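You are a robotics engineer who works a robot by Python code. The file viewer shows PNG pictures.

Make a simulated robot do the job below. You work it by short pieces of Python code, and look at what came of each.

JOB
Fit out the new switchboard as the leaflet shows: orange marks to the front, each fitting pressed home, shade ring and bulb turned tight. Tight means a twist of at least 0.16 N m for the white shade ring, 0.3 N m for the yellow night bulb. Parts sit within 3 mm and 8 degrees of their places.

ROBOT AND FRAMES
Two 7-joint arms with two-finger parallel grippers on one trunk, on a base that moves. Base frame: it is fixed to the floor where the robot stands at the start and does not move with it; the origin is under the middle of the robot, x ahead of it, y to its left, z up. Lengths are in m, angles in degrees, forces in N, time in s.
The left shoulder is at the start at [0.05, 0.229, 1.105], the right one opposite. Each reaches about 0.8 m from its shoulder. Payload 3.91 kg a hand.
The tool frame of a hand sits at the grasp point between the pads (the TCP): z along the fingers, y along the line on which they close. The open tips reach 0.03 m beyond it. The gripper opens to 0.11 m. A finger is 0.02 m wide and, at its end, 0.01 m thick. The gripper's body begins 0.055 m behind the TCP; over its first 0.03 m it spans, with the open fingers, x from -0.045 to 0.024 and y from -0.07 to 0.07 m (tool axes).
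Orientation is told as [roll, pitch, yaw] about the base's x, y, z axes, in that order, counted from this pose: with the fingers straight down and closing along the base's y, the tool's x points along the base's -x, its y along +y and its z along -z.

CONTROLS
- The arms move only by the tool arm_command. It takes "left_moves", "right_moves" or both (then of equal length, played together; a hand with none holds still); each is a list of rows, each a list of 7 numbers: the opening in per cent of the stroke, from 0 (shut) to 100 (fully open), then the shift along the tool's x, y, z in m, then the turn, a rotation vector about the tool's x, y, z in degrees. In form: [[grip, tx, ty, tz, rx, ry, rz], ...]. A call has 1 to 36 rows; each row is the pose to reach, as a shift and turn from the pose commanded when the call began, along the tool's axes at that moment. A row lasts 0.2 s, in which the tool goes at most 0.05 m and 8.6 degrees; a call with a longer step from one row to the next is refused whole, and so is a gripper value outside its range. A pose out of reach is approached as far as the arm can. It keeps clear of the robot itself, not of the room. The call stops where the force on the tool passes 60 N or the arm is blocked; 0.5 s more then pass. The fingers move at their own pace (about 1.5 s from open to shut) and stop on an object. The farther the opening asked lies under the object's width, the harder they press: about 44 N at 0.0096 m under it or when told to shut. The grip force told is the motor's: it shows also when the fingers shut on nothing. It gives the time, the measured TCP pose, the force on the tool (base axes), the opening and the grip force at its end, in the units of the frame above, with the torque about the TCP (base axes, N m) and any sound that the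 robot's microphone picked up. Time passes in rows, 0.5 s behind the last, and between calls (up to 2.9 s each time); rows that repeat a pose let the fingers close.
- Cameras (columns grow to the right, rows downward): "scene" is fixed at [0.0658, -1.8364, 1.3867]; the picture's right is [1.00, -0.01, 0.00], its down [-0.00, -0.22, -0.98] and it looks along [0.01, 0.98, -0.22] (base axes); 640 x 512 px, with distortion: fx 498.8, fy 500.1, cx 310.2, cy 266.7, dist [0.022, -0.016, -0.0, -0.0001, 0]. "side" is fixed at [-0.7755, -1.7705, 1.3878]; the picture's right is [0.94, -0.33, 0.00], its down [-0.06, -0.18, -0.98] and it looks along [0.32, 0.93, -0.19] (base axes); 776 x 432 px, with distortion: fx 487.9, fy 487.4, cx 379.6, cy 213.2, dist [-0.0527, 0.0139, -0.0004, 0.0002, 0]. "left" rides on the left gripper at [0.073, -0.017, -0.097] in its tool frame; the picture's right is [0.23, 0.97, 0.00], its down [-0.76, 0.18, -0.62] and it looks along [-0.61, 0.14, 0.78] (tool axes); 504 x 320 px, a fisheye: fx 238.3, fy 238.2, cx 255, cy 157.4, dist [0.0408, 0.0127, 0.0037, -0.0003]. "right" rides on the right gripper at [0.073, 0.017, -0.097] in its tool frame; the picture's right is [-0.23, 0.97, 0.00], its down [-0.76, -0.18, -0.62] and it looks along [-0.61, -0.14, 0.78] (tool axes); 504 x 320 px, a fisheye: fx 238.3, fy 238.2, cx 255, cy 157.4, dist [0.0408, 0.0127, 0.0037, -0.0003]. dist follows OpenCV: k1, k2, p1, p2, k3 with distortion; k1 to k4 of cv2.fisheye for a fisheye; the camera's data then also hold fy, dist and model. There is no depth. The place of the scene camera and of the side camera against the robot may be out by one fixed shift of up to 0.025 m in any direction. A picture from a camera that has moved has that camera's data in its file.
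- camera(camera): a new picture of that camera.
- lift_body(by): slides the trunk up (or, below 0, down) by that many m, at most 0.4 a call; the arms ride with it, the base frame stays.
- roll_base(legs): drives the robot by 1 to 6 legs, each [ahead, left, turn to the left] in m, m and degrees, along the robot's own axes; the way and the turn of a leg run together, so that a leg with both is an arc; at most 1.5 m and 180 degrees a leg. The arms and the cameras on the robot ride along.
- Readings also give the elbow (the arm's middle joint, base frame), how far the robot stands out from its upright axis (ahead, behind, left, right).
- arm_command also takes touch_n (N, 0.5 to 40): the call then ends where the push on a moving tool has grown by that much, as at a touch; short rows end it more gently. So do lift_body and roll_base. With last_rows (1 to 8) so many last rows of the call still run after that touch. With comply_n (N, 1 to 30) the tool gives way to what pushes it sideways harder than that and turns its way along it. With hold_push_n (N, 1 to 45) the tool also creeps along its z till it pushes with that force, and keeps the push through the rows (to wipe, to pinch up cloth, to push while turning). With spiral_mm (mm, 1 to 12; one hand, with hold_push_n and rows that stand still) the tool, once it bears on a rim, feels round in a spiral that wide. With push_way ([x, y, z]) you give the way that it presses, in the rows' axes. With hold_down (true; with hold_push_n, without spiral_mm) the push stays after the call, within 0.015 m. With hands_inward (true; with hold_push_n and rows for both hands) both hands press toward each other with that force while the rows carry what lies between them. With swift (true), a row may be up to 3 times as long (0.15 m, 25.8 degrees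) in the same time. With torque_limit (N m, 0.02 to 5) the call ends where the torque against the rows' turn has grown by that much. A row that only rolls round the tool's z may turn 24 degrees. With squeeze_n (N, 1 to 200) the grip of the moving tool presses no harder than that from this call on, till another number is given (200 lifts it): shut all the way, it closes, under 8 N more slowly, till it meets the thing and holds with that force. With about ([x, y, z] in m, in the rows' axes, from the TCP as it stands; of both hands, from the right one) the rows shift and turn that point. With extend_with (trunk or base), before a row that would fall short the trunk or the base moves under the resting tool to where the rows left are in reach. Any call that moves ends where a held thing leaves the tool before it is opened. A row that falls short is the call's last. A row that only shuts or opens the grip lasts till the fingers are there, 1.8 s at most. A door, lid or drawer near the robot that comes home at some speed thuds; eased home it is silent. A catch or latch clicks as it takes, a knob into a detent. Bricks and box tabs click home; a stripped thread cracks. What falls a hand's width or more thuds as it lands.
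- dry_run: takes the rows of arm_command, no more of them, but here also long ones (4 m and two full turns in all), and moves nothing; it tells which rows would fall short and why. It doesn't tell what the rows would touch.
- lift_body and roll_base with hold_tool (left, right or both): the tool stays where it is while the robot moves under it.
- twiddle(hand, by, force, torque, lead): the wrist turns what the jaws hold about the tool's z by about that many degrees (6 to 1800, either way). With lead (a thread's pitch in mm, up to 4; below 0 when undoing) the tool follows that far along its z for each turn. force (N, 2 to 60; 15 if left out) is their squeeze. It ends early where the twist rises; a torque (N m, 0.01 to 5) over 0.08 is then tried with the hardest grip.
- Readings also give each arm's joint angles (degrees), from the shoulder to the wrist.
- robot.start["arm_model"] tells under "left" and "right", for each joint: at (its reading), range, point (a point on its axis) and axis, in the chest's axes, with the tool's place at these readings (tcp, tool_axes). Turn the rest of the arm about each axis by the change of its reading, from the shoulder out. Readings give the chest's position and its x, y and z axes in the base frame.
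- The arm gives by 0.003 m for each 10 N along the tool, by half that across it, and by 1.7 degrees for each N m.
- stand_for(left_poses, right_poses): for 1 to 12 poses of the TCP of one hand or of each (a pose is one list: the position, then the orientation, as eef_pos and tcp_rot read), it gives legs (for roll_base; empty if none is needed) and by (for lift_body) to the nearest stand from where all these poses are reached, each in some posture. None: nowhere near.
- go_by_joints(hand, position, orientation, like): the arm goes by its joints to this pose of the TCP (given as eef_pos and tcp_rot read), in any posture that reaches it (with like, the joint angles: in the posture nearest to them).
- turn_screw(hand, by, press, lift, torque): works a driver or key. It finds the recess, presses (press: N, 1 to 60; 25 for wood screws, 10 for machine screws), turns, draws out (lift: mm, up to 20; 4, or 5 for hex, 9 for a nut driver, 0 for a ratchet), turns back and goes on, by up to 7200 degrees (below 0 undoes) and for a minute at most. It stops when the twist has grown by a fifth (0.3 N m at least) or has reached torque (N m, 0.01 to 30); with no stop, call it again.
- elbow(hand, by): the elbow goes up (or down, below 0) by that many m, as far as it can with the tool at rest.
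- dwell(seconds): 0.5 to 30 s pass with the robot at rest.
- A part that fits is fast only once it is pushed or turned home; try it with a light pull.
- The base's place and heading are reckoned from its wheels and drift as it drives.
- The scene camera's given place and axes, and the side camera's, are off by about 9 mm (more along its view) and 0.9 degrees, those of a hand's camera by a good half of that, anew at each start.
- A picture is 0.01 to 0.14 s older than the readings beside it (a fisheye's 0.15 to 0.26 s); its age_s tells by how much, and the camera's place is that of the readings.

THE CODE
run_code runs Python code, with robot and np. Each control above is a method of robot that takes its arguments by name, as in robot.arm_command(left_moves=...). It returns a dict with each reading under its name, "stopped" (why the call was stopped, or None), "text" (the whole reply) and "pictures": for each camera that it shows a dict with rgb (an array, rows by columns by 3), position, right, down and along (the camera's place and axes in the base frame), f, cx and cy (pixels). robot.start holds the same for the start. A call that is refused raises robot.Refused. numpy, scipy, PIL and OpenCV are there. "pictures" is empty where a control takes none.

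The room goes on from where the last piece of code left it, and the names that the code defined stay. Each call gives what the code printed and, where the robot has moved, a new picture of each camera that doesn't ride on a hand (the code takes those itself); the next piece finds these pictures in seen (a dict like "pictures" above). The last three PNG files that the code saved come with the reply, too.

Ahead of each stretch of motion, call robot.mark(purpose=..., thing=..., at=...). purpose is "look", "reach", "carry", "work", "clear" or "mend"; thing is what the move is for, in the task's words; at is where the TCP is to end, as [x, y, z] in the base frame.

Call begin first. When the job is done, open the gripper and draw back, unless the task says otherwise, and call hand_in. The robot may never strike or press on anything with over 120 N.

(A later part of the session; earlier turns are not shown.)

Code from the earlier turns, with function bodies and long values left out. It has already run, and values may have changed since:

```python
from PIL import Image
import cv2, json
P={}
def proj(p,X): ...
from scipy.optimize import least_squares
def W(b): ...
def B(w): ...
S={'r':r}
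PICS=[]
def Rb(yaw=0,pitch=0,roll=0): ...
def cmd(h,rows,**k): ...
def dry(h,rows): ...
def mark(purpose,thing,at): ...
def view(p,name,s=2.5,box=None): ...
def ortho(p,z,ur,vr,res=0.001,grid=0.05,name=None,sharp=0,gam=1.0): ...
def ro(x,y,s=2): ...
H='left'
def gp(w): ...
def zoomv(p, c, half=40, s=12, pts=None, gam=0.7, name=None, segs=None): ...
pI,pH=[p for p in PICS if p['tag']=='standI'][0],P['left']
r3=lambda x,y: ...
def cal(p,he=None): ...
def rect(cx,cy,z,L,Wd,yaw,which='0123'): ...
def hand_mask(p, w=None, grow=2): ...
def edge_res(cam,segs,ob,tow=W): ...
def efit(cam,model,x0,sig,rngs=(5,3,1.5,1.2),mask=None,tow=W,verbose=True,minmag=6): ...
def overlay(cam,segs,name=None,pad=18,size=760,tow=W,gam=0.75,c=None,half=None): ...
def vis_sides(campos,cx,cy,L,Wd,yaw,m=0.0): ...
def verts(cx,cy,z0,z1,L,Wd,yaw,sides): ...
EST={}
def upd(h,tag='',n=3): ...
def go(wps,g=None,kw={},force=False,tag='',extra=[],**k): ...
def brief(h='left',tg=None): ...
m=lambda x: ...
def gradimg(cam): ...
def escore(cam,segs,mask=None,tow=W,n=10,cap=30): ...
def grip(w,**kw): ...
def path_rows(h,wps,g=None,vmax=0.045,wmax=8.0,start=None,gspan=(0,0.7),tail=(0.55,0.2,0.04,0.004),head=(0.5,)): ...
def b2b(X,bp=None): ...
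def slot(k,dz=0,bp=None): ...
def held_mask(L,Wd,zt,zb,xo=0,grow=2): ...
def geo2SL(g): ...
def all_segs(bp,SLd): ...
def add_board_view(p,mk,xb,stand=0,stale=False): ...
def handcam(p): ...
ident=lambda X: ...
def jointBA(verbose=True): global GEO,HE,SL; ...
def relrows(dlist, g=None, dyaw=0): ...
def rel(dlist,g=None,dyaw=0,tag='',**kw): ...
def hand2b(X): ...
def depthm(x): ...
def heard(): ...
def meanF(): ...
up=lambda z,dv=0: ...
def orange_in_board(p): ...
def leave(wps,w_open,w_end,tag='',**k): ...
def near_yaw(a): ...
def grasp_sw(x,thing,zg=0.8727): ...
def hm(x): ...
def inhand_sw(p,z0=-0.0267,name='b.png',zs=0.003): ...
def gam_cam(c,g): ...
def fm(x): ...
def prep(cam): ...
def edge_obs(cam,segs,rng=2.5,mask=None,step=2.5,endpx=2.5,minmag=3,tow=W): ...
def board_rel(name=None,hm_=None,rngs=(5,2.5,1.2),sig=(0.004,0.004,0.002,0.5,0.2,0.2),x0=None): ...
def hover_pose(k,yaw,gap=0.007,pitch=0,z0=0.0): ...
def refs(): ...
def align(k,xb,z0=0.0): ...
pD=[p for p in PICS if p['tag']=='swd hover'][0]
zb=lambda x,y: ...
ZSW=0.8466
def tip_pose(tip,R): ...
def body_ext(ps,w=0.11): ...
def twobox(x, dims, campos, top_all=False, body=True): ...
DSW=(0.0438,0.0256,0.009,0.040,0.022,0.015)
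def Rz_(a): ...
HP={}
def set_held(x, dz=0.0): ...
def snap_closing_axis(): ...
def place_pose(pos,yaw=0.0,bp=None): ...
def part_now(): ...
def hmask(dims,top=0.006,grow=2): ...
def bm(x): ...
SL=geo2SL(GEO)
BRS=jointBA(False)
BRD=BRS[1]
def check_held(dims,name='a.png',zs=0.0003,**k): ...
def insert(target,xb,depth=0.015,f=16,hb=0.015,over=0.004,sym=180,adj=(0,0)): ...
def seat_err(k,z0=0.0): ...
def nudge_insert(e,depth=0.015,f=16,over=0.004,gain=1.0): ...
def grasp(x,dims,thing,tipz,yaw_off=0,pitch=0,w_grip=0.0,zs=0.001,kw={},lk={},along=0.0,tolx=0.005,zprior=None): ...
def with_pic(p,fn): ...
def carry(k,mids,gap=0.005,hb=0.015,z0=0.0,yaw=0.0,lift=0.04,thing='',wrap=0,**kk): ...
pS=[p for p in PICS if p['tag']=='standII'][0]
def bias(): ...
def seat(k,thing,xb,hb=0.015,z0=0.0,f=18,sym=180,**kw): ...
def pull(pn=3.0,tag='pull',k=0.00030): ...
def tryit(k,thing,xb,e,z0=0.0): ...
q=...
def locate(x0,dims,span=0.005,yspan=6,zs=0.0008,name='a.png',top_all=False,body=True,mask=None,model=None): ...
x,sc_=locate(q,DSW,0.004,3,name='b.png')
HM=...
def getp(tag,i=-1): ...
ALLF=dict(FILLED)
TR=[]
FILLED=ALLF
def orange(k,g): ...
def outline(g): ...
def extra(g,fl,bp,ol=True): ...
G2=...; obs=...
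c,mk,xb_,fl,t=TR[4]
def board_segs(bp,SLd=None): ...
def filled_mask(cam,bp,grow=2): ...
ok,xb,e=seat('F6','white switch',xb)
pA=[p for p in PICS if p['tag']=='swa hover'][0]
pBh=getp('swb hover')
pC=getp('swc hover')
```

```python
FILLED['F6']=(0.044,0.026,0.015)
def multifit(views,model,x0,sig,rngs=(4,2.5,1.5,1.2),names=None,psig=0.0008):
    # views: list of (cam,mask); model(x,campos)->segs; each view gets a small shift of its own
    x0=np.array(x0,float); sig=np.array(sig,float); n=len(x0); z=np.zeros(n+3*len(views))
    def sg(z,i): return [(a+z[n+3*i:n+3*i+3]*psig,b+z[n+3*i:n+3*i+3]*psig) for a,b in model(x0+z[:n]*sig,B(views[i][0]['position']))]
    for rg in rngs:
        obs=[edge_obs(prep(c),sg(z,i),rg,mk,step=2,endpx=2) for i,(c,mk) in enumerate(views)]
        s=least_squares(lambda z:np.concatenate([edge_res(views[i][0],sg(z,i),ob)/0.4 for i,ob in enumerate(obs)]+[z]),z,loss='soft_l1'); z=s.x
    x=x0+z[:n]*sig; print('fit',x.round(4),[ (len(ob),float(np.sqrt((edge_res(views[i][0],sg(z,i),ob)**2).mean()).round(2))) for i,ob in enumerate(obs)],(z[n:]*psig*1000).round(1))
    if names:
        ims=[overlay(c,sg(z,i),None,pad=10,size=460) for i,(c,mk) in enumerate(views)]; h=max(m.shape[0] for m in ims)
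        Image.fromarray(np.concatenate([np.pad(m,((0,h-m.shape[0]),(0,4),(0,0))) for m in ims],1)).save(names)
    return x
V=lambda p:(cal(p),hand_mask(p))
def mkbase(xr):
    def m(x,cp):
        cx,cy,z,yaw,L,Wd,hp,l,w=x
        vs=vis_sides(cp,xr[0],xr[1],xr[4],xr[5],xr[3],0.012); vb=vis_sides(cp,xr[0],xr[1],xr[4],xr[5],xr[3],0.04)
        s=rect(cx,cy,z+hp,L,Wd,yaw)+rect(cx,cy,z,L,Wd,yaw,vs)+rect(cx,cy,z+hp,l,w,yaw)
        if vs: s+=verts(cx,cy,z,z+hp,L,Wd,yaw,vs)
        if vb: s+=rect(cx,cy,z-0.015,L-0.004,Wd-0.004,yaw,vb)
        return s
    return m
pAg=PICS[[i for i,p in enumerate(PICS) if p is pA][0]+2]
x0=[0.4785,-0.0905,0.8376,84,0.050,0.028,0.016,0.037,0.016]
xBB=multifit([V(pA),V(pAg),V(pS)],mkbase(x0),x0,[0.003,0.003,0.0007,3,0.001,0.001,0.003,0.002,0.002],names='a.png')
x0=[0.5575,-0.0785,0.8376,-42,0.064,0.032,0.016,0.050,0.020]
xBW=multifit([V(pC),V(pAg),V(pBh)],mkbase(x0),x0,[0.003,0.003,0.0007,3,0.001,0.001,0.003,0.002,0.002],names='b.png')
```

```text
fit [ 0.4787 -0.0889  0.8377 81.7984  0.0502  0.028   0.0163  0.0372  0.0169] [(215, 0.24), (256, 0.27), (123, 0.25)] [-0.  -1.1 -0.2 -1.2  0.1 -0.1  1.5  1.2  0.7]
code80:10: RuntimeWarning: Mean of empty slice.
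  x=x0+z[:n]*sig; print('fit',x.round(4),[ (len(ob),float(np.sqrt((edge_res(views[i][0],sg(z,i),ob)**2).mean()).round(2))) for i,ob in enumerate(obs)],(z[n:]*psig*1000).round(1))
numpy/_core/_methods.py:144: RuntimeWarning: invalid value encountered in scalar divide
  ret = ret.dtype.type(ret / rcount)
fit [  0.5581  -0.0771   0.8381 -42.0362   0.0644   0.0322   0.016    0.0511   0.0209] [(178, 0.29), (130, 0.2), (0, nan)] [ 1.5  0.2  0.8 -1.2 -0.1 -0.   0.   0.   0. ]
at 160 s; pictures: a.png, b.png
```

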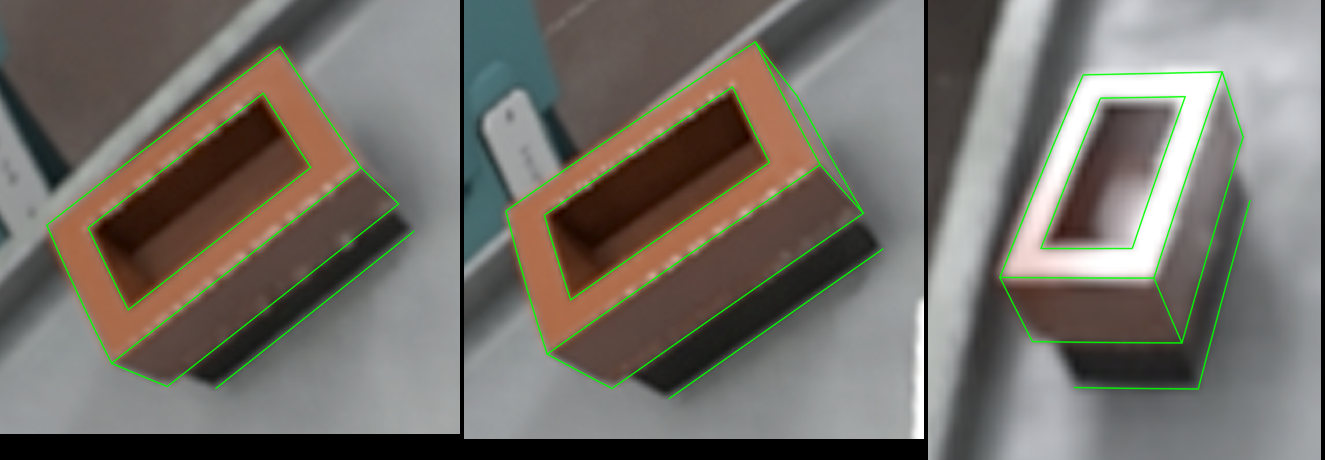

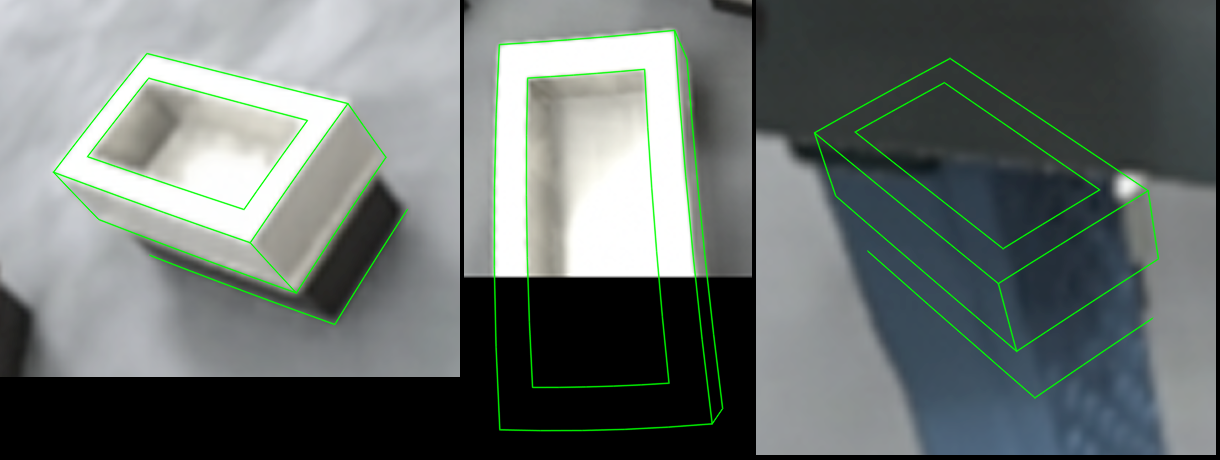

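```python
DBW=(0.064,0.032,0.016,0.060,0.028,0.015); DBB=(0.050,0.028,0.016,0.046,0.024,0.015)
def base_model(xr,dims,pocket,cp=None):
    cp=B(S['cam']['position']) if cp is None else cp
    segs=np.array(twobox(xr,dims,cp,False,True)+rect(xr[0],xr[1],xr[2]+dims[2],pocket[0],pocket[1],xr[3]))
    loc=(segs-xr[:3])@Rz_(xr[3]); return lambda x:list(loc@Rz_(x[3]).T+x[:3])
_locate=locate
def locate(x0,dims,*a,pocket=None,**k):
    if pocket is not None: k['model']=base_model(np.array(x0[:4],float),dims,pocket)
    return _locate(x0,dims,*a,**k)
p0=B(EST[H][0]); q=np.array([*xBW[:2],0.8376,xBW[3]]); tg=np.array([q[0],q[1],0.912])
mark('reach','white fuse base',W([q[0],q[1],0.876]))
p=leave([(W(p0+[0.001,0.0,0.035]),Rb(-1)),(W([0.55,-0.33,0.965]),Rb(-20)),(W(tg+[0,-0.012,0.026]),Rb(-41)),(W(tg),Rb(-42))],0.033,0.046,tag='baseW hover'); view(p,'l.png',2)
x,sc_=locate(q,DBW,0.003,3,name='b.png',pocket=(0.051,0.021))
if sc_>3.5 and abs(x[2]-0.8376)<0.002 and grasp(x,DBW,'white fuse base',0.006,zprior=0.8376,zs=0.0006,lk=dict(pocket=(0.051,0.021))): pass
```

```text
t=165.0 uvz [ 0.5609 -0.0763  0.914 ] rpy [  0.2  -0.2 -42.2] F [-0.2  0.5 -0.7] T [0.   0.   0.03] w 0.0457 g 0.2 q [65, 120, -90, 132, -96, 66, -169] zc 1.1715 ('err', [2.7, 0.8, 2.0])
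   >> left joints allow a turn about the tool's z of: [0.0, -340.0]
fit [  0.5601  -0.0785   0.8373 -42.0516] n 172 rms 0.16 per edge 
score 5.0
t=166.0 uvz [ 0.5583 -0.0777  0.8758] rpy [  0.2  -0.1 -42.2] F [ 0.2 -0.1 -0.7] T [-0.04  0.02  0.04] w 0.0457 g 0.0 q [63, 116, -96, 130, -102, 59, -166] zc 1.1715 ('err', [-1.7, 0.8, 0.2])
   >> left joints allow a turn about the tool's z of: [0.0, -340.0]
fit [  0.5596  -0.0789   0.8377 -42.0656] n 196 rms 0.17 per edge 
score 5.19
in tool (mm) [-1.7  -0.22 38.04] axes [[-1.0, 0.002, -0.002], [0.002, 1.0, 0.004], [0.002, 0.004, -1.0]]
t=166.8 uvz [ 0.5594 -0.0777  0.8752] rpy [  0.1  -0.1 -42.2] F [-1.1 -0.6  0.6] T [0.01 0.03 0.04] w 0.031 g 44.1 q [63, 116, -96, 130, -102, 59, -166] zc 1.1715 
   >> left joints allow a turn about the tool's z of: [0.0, -340.0]
fit [  0.5606  -0.078    0.8384 -42.7332] n 157 rms 0.29 per edge 
score 4.69
in tool (mm) [-1.02  0.4  36.8 ] axes [[-1.0, -0.01, -0.002], [-0.01, 1.0, 0.003], [0.002, 0.003, -1.0]]
at 167 s; pictures: scene, side, l.png, b.png, a.png
```

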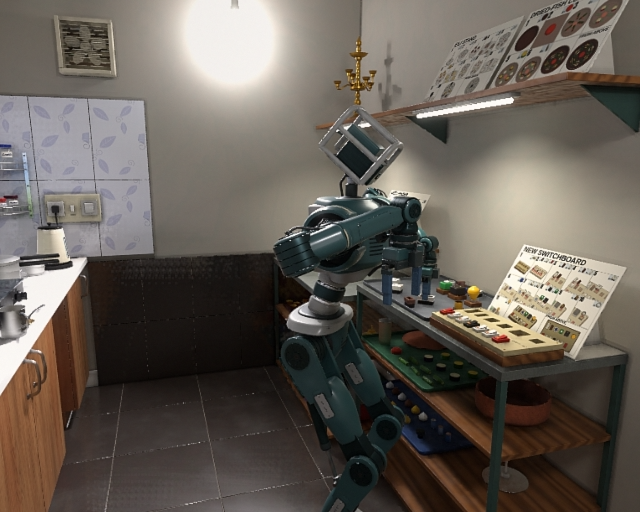

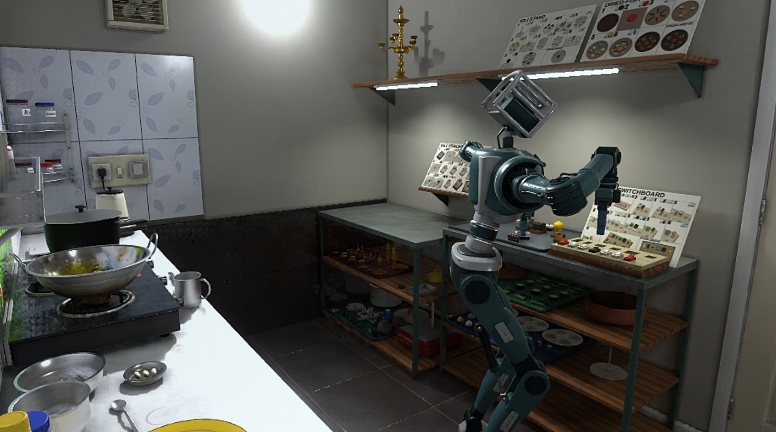

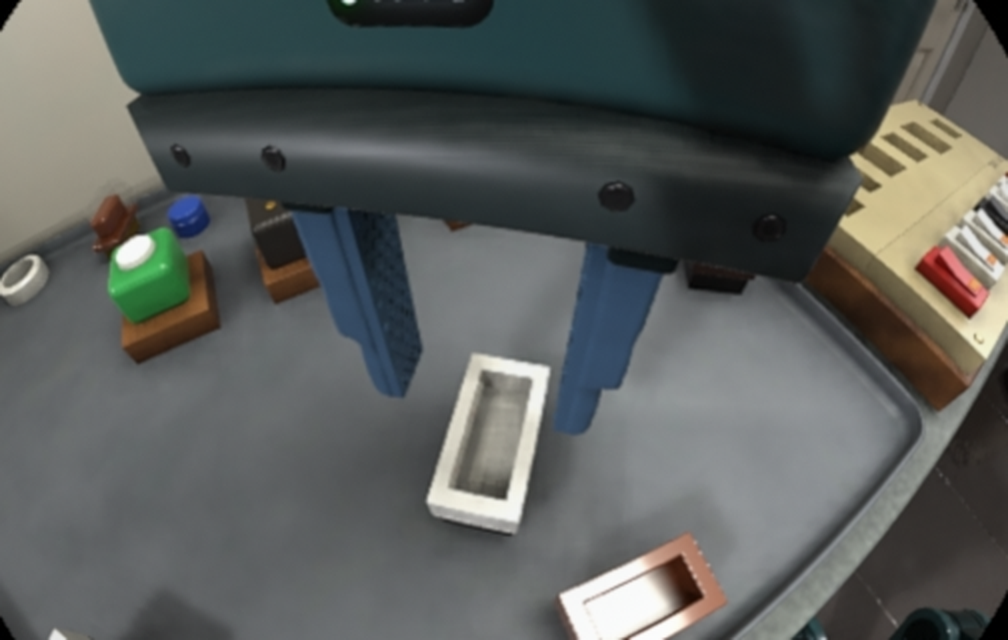

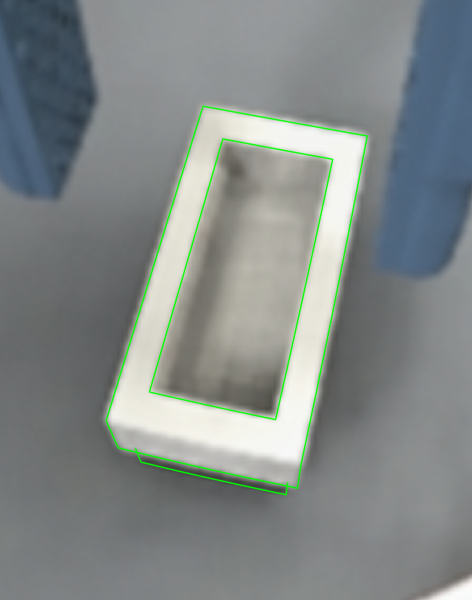

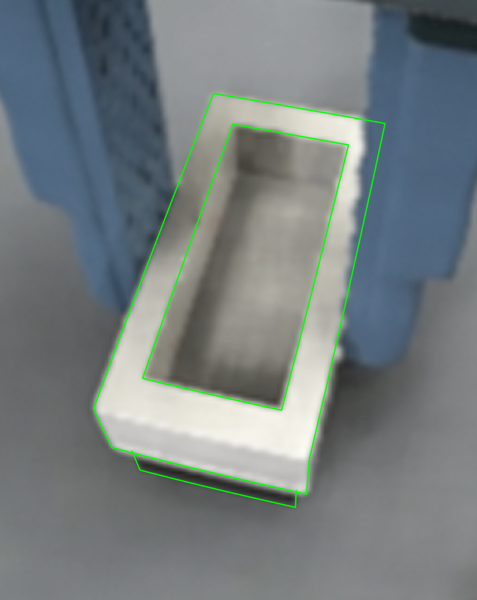

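```python
HP['p'][0]+=0.0005; HP['p'][1]=0.00025; HM=hmask(DBW,top=0.001)
p=carry('B1',[(0.575,-0.19,0.955,0.5)],thing='white fuse base'); xb=board_rel('c.png',HM); pp,_=part_now(); d=(slot('B1',0,xb)-pp)*1000; print(d)
if np.hypot(*d[:2])<4 and -d[2]>16.5:
    ok,xb,e=seat('B1','white fuse base',xb); view(P['left'],'l.png',2)
```

```text
t=169.3 uvz [ 0.5943 -0.3422  0.9212] rpy [ 0.2 -0.2 -0.1] F [ 0.3 -0.2 -0.1] T [-0.02 -0.01 -0.01] w 0.031 g 44.3 q [70, 66, -79, 118, -100, 88, -89] zc 1.1736 ('err', [1.4, -0.7, -0.9])
   >> left joints allow a turn about the tool's z of: [80.0, -260.0]
fit [ 0.4922 -0.341   0.8647 -0.1175  0.0636  0.0685] n 320 rms 0.15 per edge 
TCP in board frame (mm) [102.06  -0.87  56.68]
[  0.1419   0.6473 -19.8827]
to go (mm) [  0.14   0.65 -19.88] dyaw -0.01 gap 4.9 tilt [-0.13 -0.22]
t=171.7 uvz [ 0.5933 -0.3412  0.9025] rpy [ 0.2 -0.1 -0.1] F [-2.7  2.4  1.2] T [-0.04 -0.04  0.  ] w 0.031 g 44.0 q [68, 66, -80, 117, -102, 85, -89] zc 1.1734 
   >> left joints allow a turn about the tool's z of: [80.0, -260.0]
   >> heard: snap
   >> stopped in row 9 (left hand): the force on the tool changed by as much as was asked; the commanded pose now lies on the row's line, as far along as the tool got
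fit [ 0.4911 -0.3408  0.8651 -0.0489  0.0642  0.005 ] n 313 rms 0.16 per edge 
TCP in board frame (mm) [102.22  -0.34  37.43]
part - seat (mm) [-0.15 -0.12  0.63]
t=172.4 uvz [ 0.5933 -0.3412  0.9025] rpy [ 0.2 -0.1 -0.1] F [ 0.4  3.3 -2.2] T [-0.09 -0.01  0.01] w 0.031 g 43.9 q [68, 66, -80, 117, -102, 86, -89] zc 1.1735 
   >> left joints allow a turn about the tool's z of: [80.0, -260.0]
fit [ 0.4911 -0.3408  0.865  -0.0477  0.0488 -0.0346] n 313 rms 0.15 per edge 
TCP in board frame (mm) [102.19  -0.36  37.43]
part - seat (mm) [-0.15 -0.13  0.63]
HOLDS
at 172 s; pictures: scene, side, c.png, l.png
```

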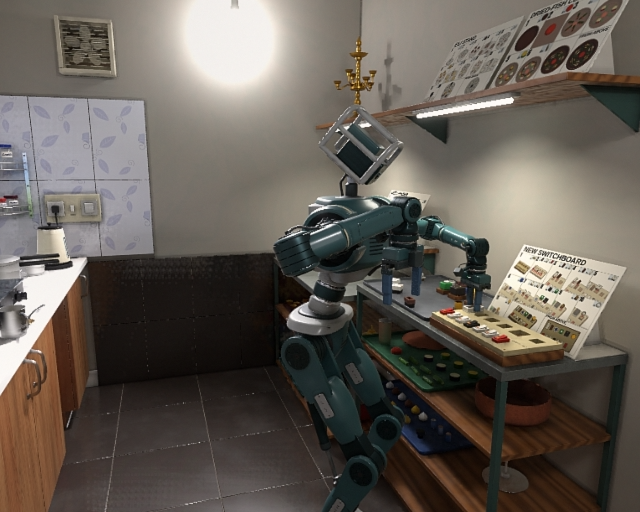

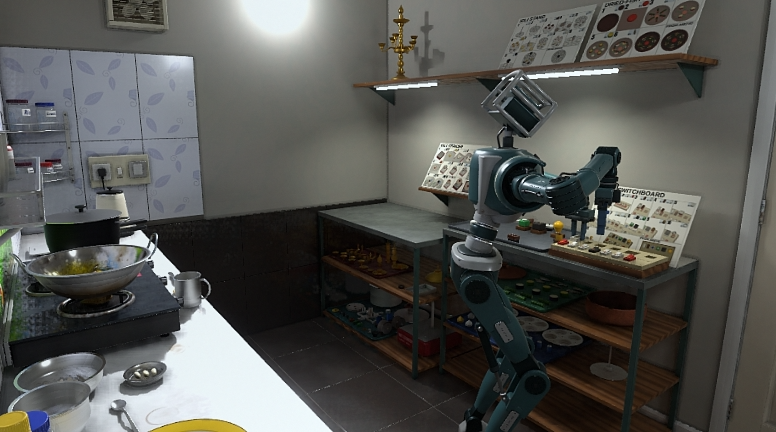

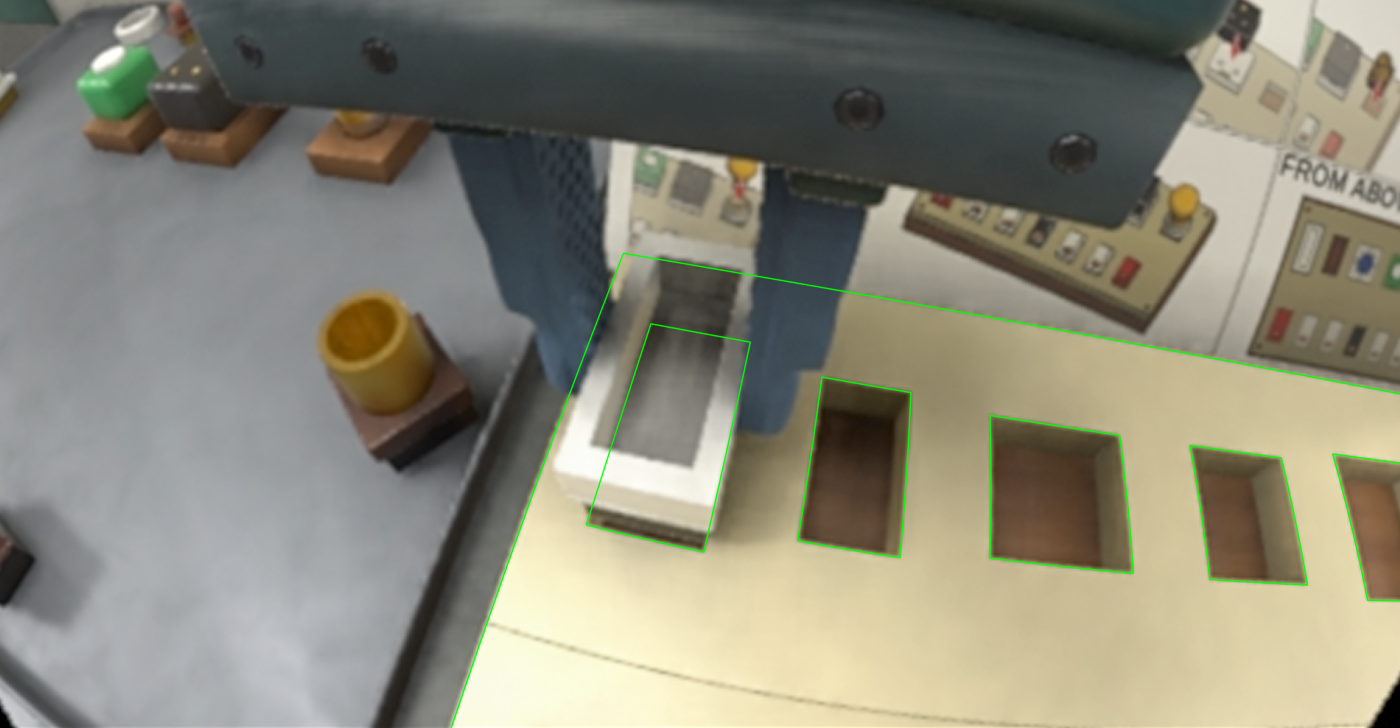

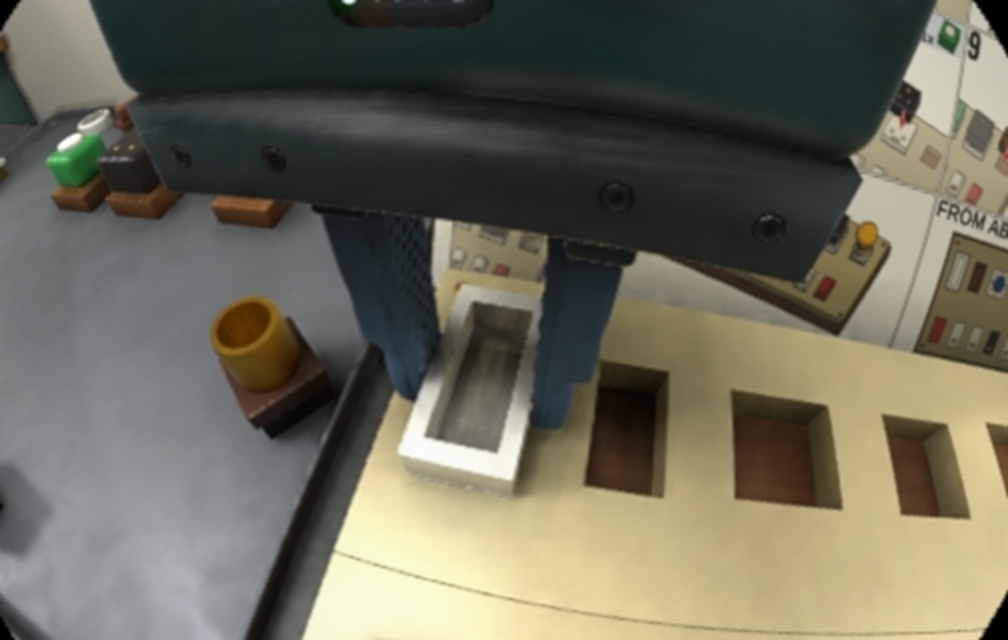

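```python
FILLED['B1']=(0.064,0.032,0.016)
p0=B(EST[H][0]); q=np.array([*xBB[:2],0.8376,xBB[3]]); tg=np.array([q[0],q[1],0.908])
wps=[(W(p0+[0.0,0.001,0.035]),Rb(3)),(W([0.545,-0.20,0.945]),Rb(48)),(W(tg+[0.012,-0.008,0.018]),Rb(78)),(W(tg),Rb(82))]
print(dry(H,path_rows(H,wps,start=EST[H])),dry(H,path_rows(H,wps+[(W([q[0],q[1],0.876]),Rb(82))],start=EST[H])))
```

```text
DRY: left hand would fall short: row 10, 11, 12, 13, 14, 15 (row 10: joint 4 at its end (1 is at the shoulder); short by 0.011 m and 3.0 degrees; the last pose is in reach with the trunk moved by 0.05 m; with extend_with the robot looks for a place from which the rows are in reach)
DRY: left hand would fall short: row 10, 11, 12, 13, 14, 15, 16 (row 10: joint 4 at its end (1 is at the shoulder); short by 0.007 m and 2.0 degrees; the last pose is in reach with the trunk moved by 0.05 m; with extend_with the robot looks for a place from which the rows are in reach)
False False
at 172 s; pictures: scene, side
```

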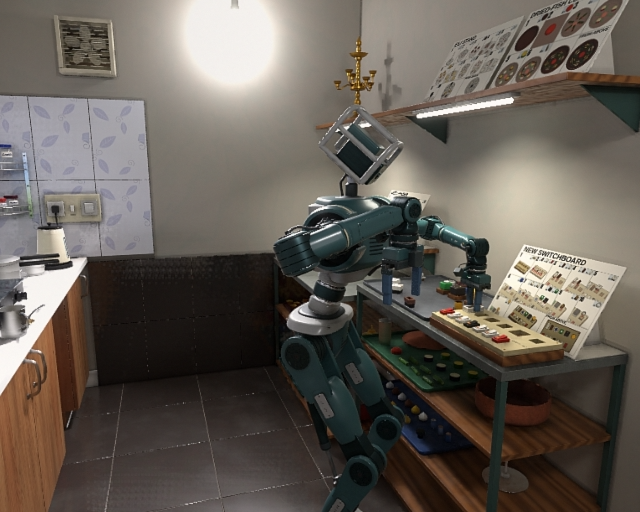

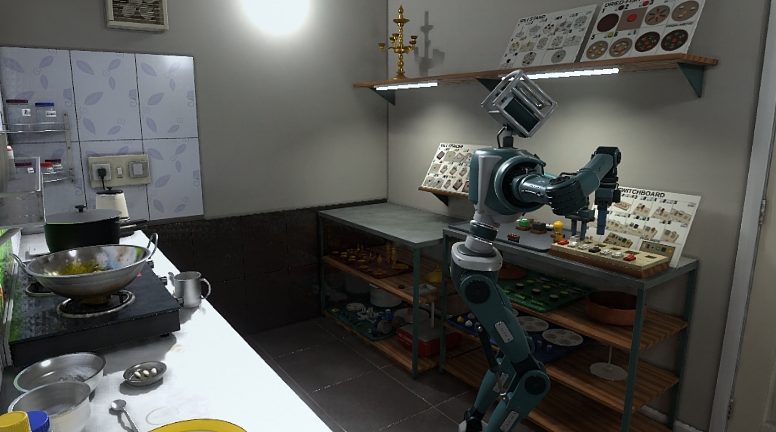

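```python
mark('reach','brown fuse base',W([q[0],q[1],0.876]))
cmd(H,[[gp(0.04),0,0,0,0,0,0]])
S['r']=robot.lift_body(by=0.05); upd(H,'lifted'); brief()
p=go([(W([0.54,-0.19,0.95]),Rb(48)),(W(tg+[0.008,-0.008,0.022]),Rb(78)),(W(tg),Rb(82))],g=gp(0.042),tag='baseB hover'); view(p,'l.png',2)
x,sc_=locate(q,DBB,0.003,3,name='b.png',pocket=(0.037,0.017))
if sc_>3.5 and abs(x[2]-0.8376)<0.002 and grasp(x,DBB,'brown fuse base',0.0065,zprior=0.8376,zs=0.0006,lk=dict(pocket=(0.037,0.017))): pass
```

```text
t=174.2 uvz [ 0.5943 -0.3416  0.9538] rpy [ 0.3 -0.1 -0.1] F [-1.   0.9 -0.3] T [-0.    0.02 -0.01] w 0.0396 g 0.1 q [69, 66, -80, 117, -102, 86, -89] zc 1.2226 
t=177.4 uvz [ 0.4778 -0.0894  0.9093] rpy [ 0.   0.3 82. ] F [-0.3  0.4  0.8] T [-0.01  0.01 -0.03] w 0.0409 g 0.1 q [55, 119, -104, 143, -119, 51, -26] zc 1.2238 ('err', [-0.9, -0.4, 1.3])
   >> left joints allow a turn about the tool's z of: [210.0, -220.0]
fit [ 0.4797 -0.0902  0.8378 81.1017] n 138 rms 0.34 per edge 
score 4.44
t=178.4 uvz [ 0.4792 -0.0906  0.8759] rpy [-0.1 -0.2 81.4] F [-0.3 -0.   0.4] T [-0.03 -0.   -0.01] w 0.0409 g 0.1 q [55, 112, -109, 139, -126, 48, -20] zc 1.2238 ('err', [-0.6, -0.4, -0.6])
   >> left joints allow a turn about the tool's z of: [210.0, -220.0]
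fit [ 0.4808 -0.0895  0.8376 81.4459] n 162 rms 0.48 per edge 
score 4.37
in tool (mm) [-1.14 -1.38 38.32] axes [[-1.0, 0.001, -0.003], [0.001, 1.0, -0.002], [0.003, -0.002, -1.0]]
t=179.2 uvz [ 0.479  -0.0907  0.8761] rpy [-0.1 -0.2 81.4] F [0.3 0.3 0.4] T [-0.03 -0.    0.  ] w 0.0269 g 43.9 q [55, 112, -109, 139, -126, 48, -20] zc 1.2238 
   >> left joints allow a turn about the tool's z of: [210.0, -220.0]
fit [ 0.4788 -0.0895  0.8388 80.8507] n 121 rms 0.33 per edge 
score 4.07
in tool (mm) [-1.06  0.44 37.32] axes [[-1.0, -0.01, -0.003], [-0.01, 1.0, -0.002], [0.003, -0.002, -1.0]]
at 179 s; pictures: scene, side, l.png, b.png, a.png
```

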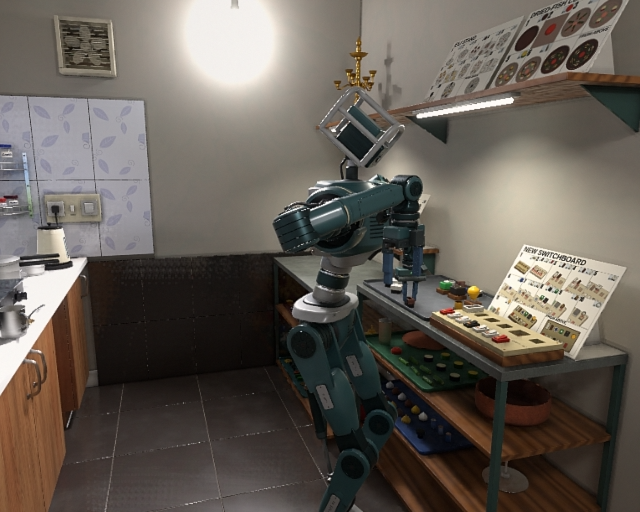

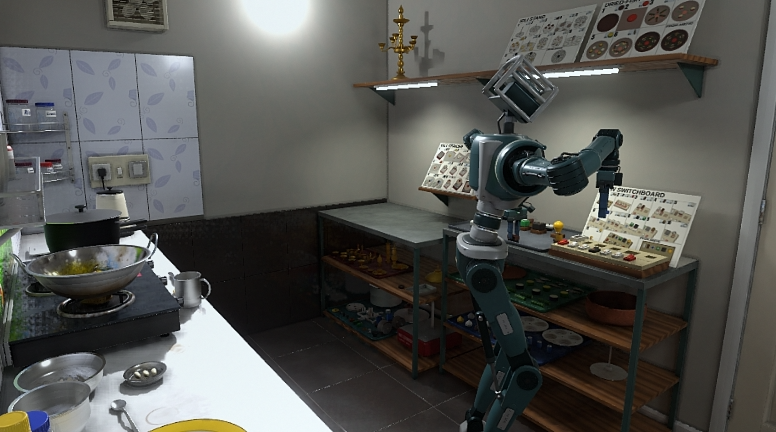

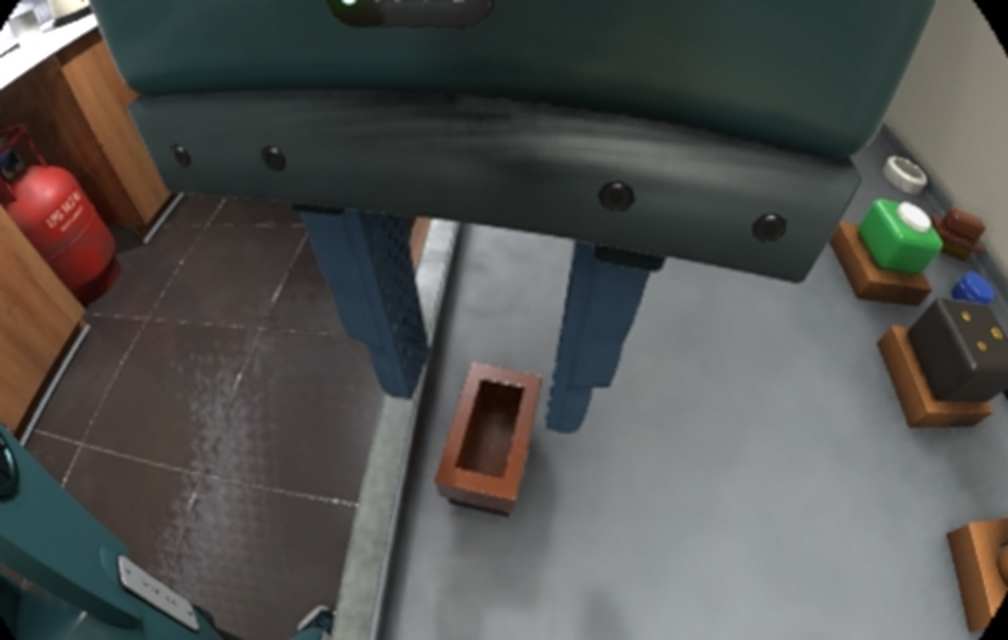

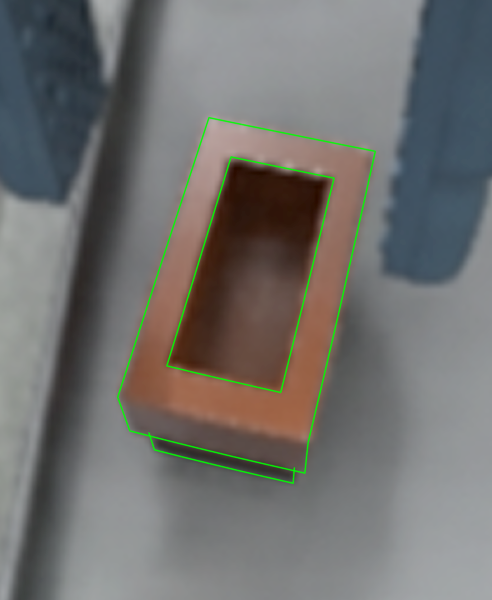

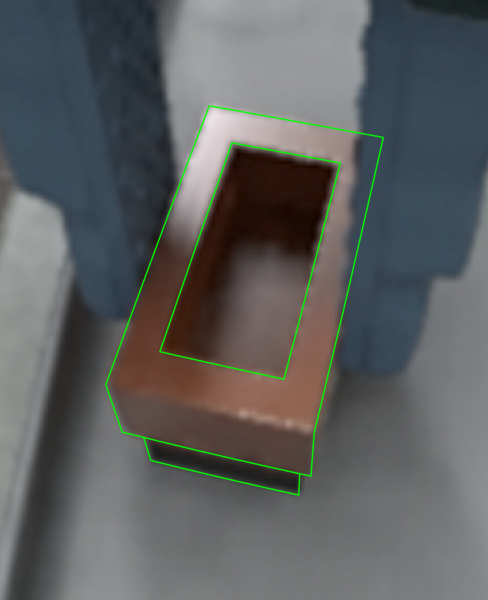

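```python
HP['p'][0]+=0.0003; HP['p'][2]+=0.0004; HP['p'][1]=0.00025; HM=hmask(DBB,top=0.001)
p=carry('B2',[(0.55,-0.22,0.958,0.5)],thing='brown fuse base',lift=0.03); xb=board_rel('c.png',HM); pp,_=part_now(); d=(slot('B2',0,xb)-pp)*1000; print(d)
if np.hypot(*d[:2])<3.5 and -d[2]>16.5:
    ok,xb,e=seat('B2','brown fuse base',xb); view(P['left'],'l.png',2)
```

```text
t=182.5 uvz [ 0.5917 -0.39    0.9211] rpy [ 0.1  0.  -0.1] F [-0.1  0.1 -1. ] T [-0.03  0.01  0.  ] w 0.0269 g 43.8 q [65, 55, -80, 109, -107, 84, -87] zc 1.2241 ('err', [-0.9, -0.5, -1.9])
   >> left joints allow a turn about the tool's z of: [80.0, -260.0]
fit [ 0.4913 -0.3414  0.8647 -0.0899 -0.0017  0.0921] n 303 rms 0.16 per edge 
TCP in board frame (mm) [100.43 -48.44  56.57]
[  1.671    0.1621 -18.8562]
to go (mm) [  1.67   0.16 -18.86] dyaw 0.01 gap 3.9 tilt [ 0.18 -0.1 ]
t=184.9 uvz [ 0.5931 -0.3885  0.904 ] rpy [ 0.   0.  -0.1] F [0.2 3.8 3.3] T [-0.05 -0.03  0.01] w 0.0269 g 44.0 q [64, 55, -81, 107, -108, 82, -88] zc 1.2239 
   >> left joints allow a turn about the tool's z of: [80.0, -280.0]
   >> heard: snap
   >> stopped in row 9 (left hand): the force on the tool changed by as much as was asked; the commanded pose now lies on the row's line, as far along as the tool got
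fit [ 0.4911 -0.3399  0.8659 -0.1373 -0.0225  0.0466] n 308 rms 0.15 per edge 
TCP in board frame (mm) [102.12 -48.41  38.09]
part - seat (mm) [-0.04 -0.17  0.37]
t=185.6 uvz [ 0.5931 -0.3885  0.904 ] rpy [ 0.   0.  -0.1] F [ 0.8  3.5 -1.7] T [-0.12 -0.1   0.02] w 0.0269 g 43.8 q [64, 55, -81, 108, -108, 82, -87] zc 1.224 
   >> left joints allow a turn about the tool's z of: [80.0, -280.0]
fit [ 0.4911 -0.3399  0.8659 -0.1322 -0.0301  0.0214] n 309 rms 0.16 per edge 
TCP in board frame (mm) [102.14 -48.42  38.08]
part - seat (mm) [-0.03 -0.17  0.37]
HOLDS
at 186 s; pictures: scene, side, c.png, l.png
```

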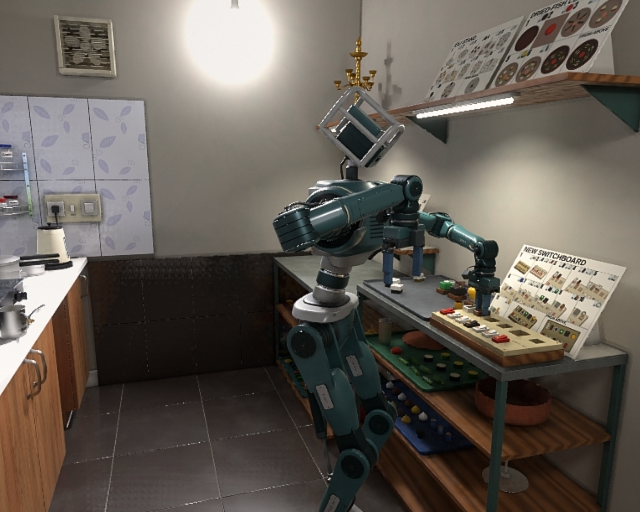

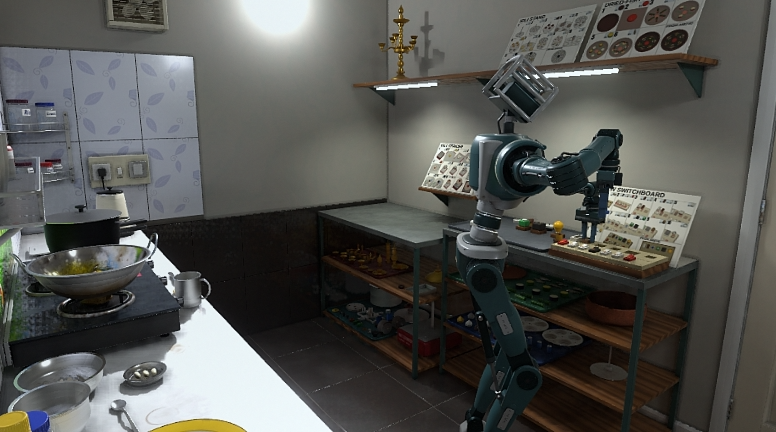

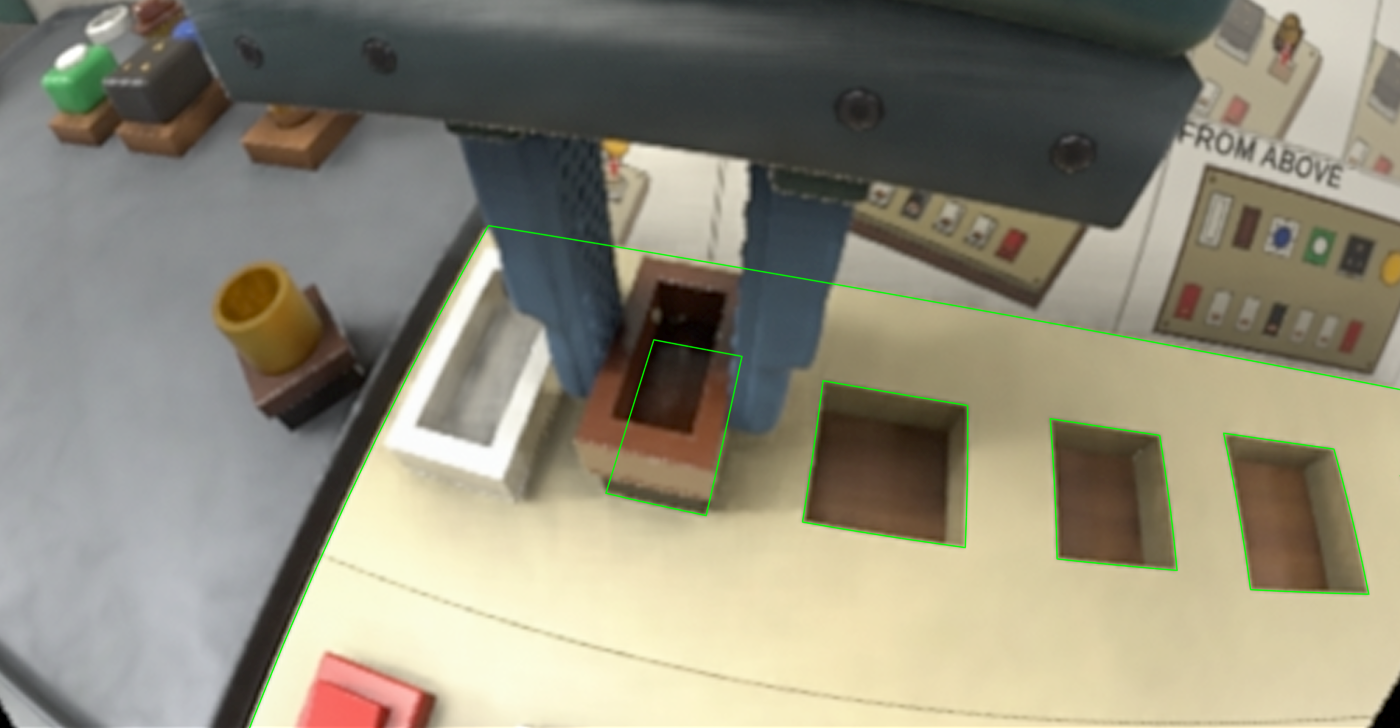

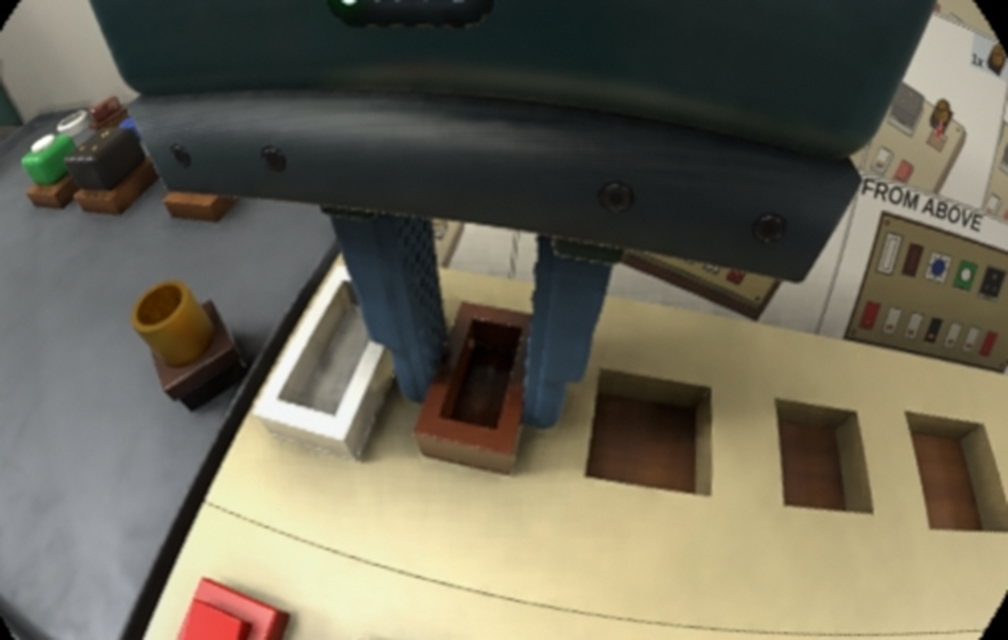

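```python
FILLED['B2']=(0.050,0.028,0.016)
pR2=getp('red2 hover'); i=[i for i,p in enumerate(PICS) if p is pR2][0]; pR2g=PICS[i+2]; pBB=getp('baseB hover'); pBW=getp('baseW hover')
ims=[zoomv(pR2g,ro(228,468),(60,55),5,gam=0.6)[0],zoomv(pD,r3(1055,450),(40,36.7),7.5,gam=0.6)[0][:550]]
h=max(m.shape[0] for m in ims); Image.fromarray(np.concatenate([np.pad(m,((0,h-m.shape[0]),(0,4),(0,0))) for m in ims],1)).save('a.png')
ims=[zoomv(pBB,ro(958,232),(20,20),13,gam=0.6)[0],zoomv(pBW,ro(115,225),(20,20),13,gam=0.6)[0],zoomv(pI,r3(123,633),(20,20),13,gam=0.6)[0]]
Image.fromarray(np.concatenate(ims,1)).save('b.png')
ortho(cal(pR2g),0.8385,(0.67,0.87),(0.12,0.33),0.0002,grid=0.025,name='c.png',gam=0.7);
```

```text
at 186 s; pictures: a.png, b.png, c.png
```

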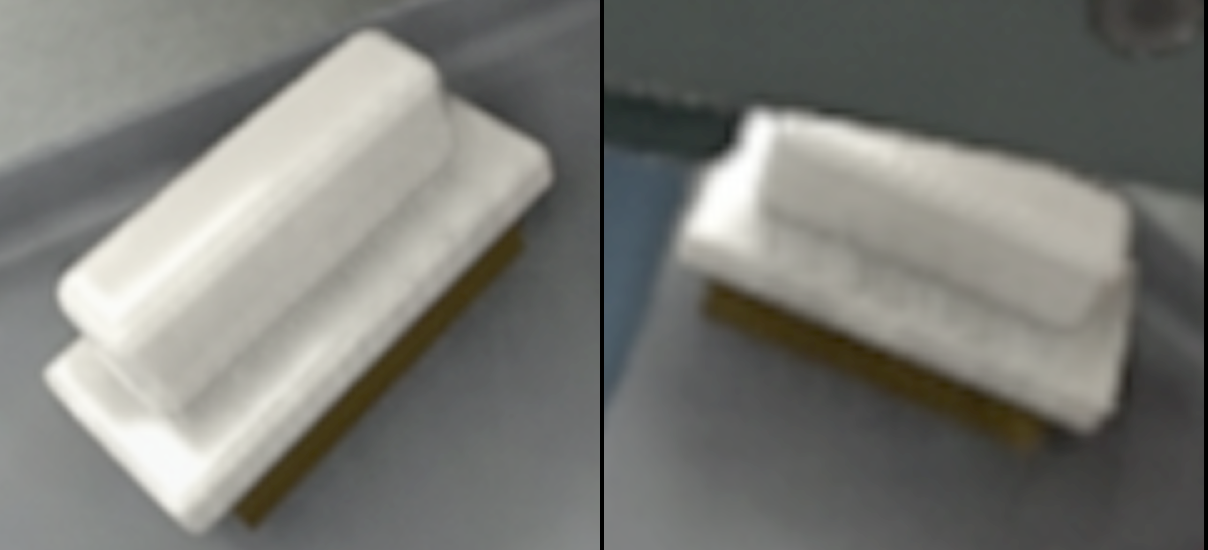

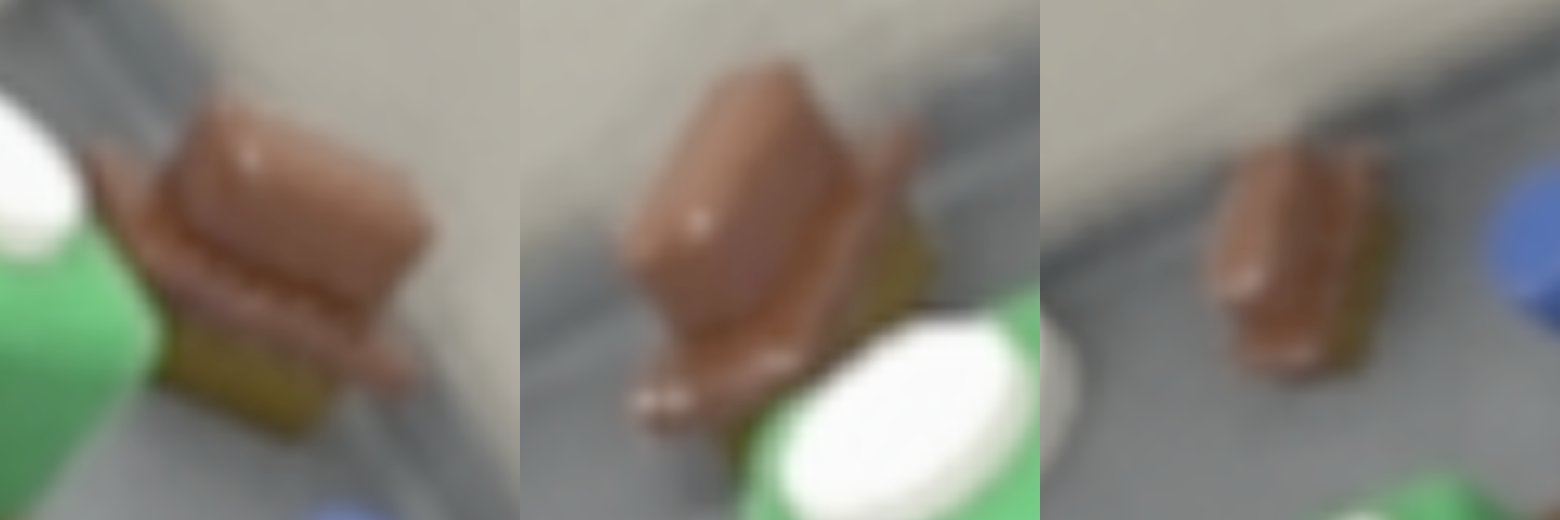

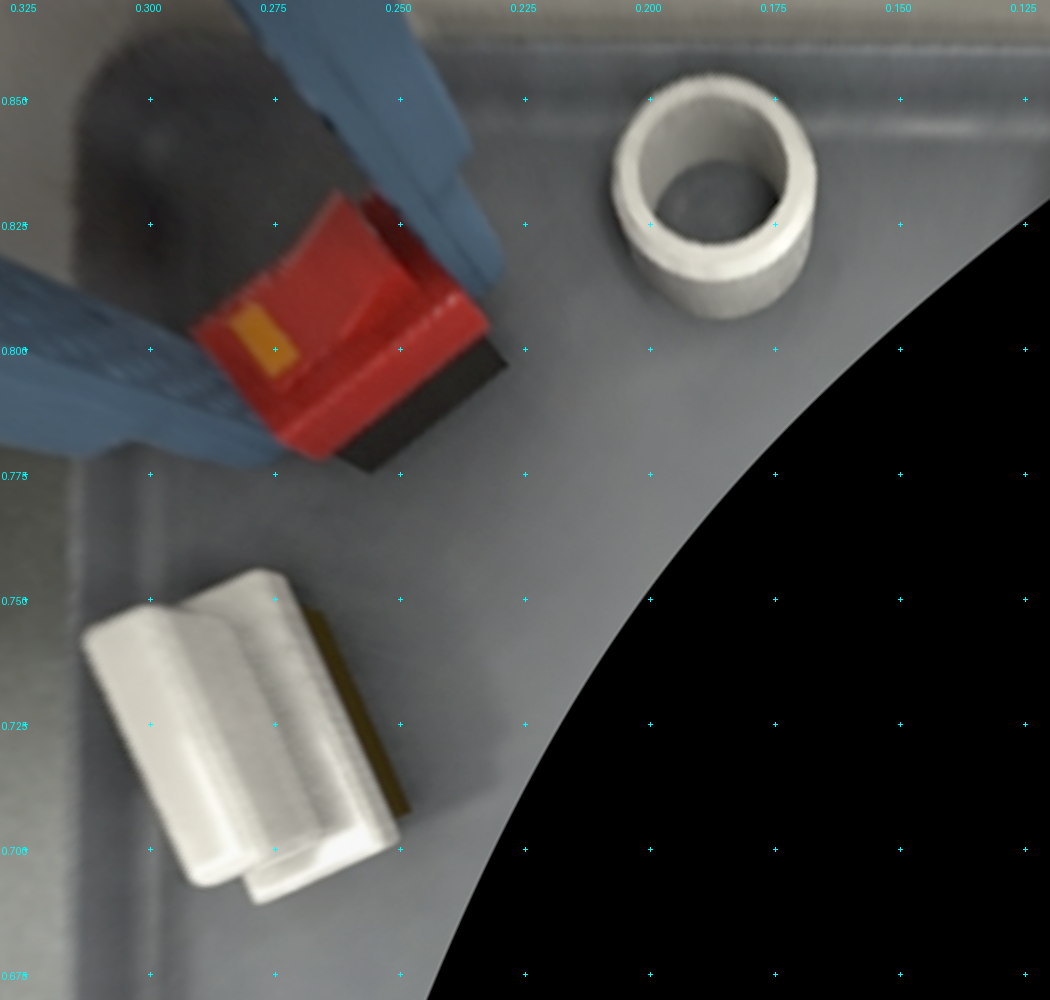

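```python
import inspect
names=[k for k,v in globals().items() if inspect.isfunction(v)]
view(pR2,'a.png',2.5); view(pD,'b.png',2.5); view(P['left'],'c.png',2.5)
import os; print(sorted(os.listdir('.'))); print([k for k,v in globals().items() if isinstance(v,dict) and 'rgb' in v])
```

```text
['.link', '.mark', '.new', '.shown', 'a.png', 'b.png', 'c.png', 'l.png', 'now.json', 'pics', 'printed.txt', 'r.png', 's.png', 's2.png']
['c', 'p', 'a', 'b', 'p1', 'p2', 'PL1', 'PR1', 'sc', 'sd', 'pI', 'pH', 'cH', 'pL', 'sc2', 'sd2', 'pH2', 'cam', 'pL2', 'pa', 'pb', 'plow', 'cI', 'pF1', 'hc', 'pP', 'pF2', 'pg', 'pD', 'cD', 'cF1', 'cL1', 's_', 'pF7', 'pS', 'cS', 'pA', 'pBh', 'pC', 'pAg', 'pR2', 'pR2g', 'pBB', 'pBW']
at 186 s; pictures: a.png, b.png, c.png
```

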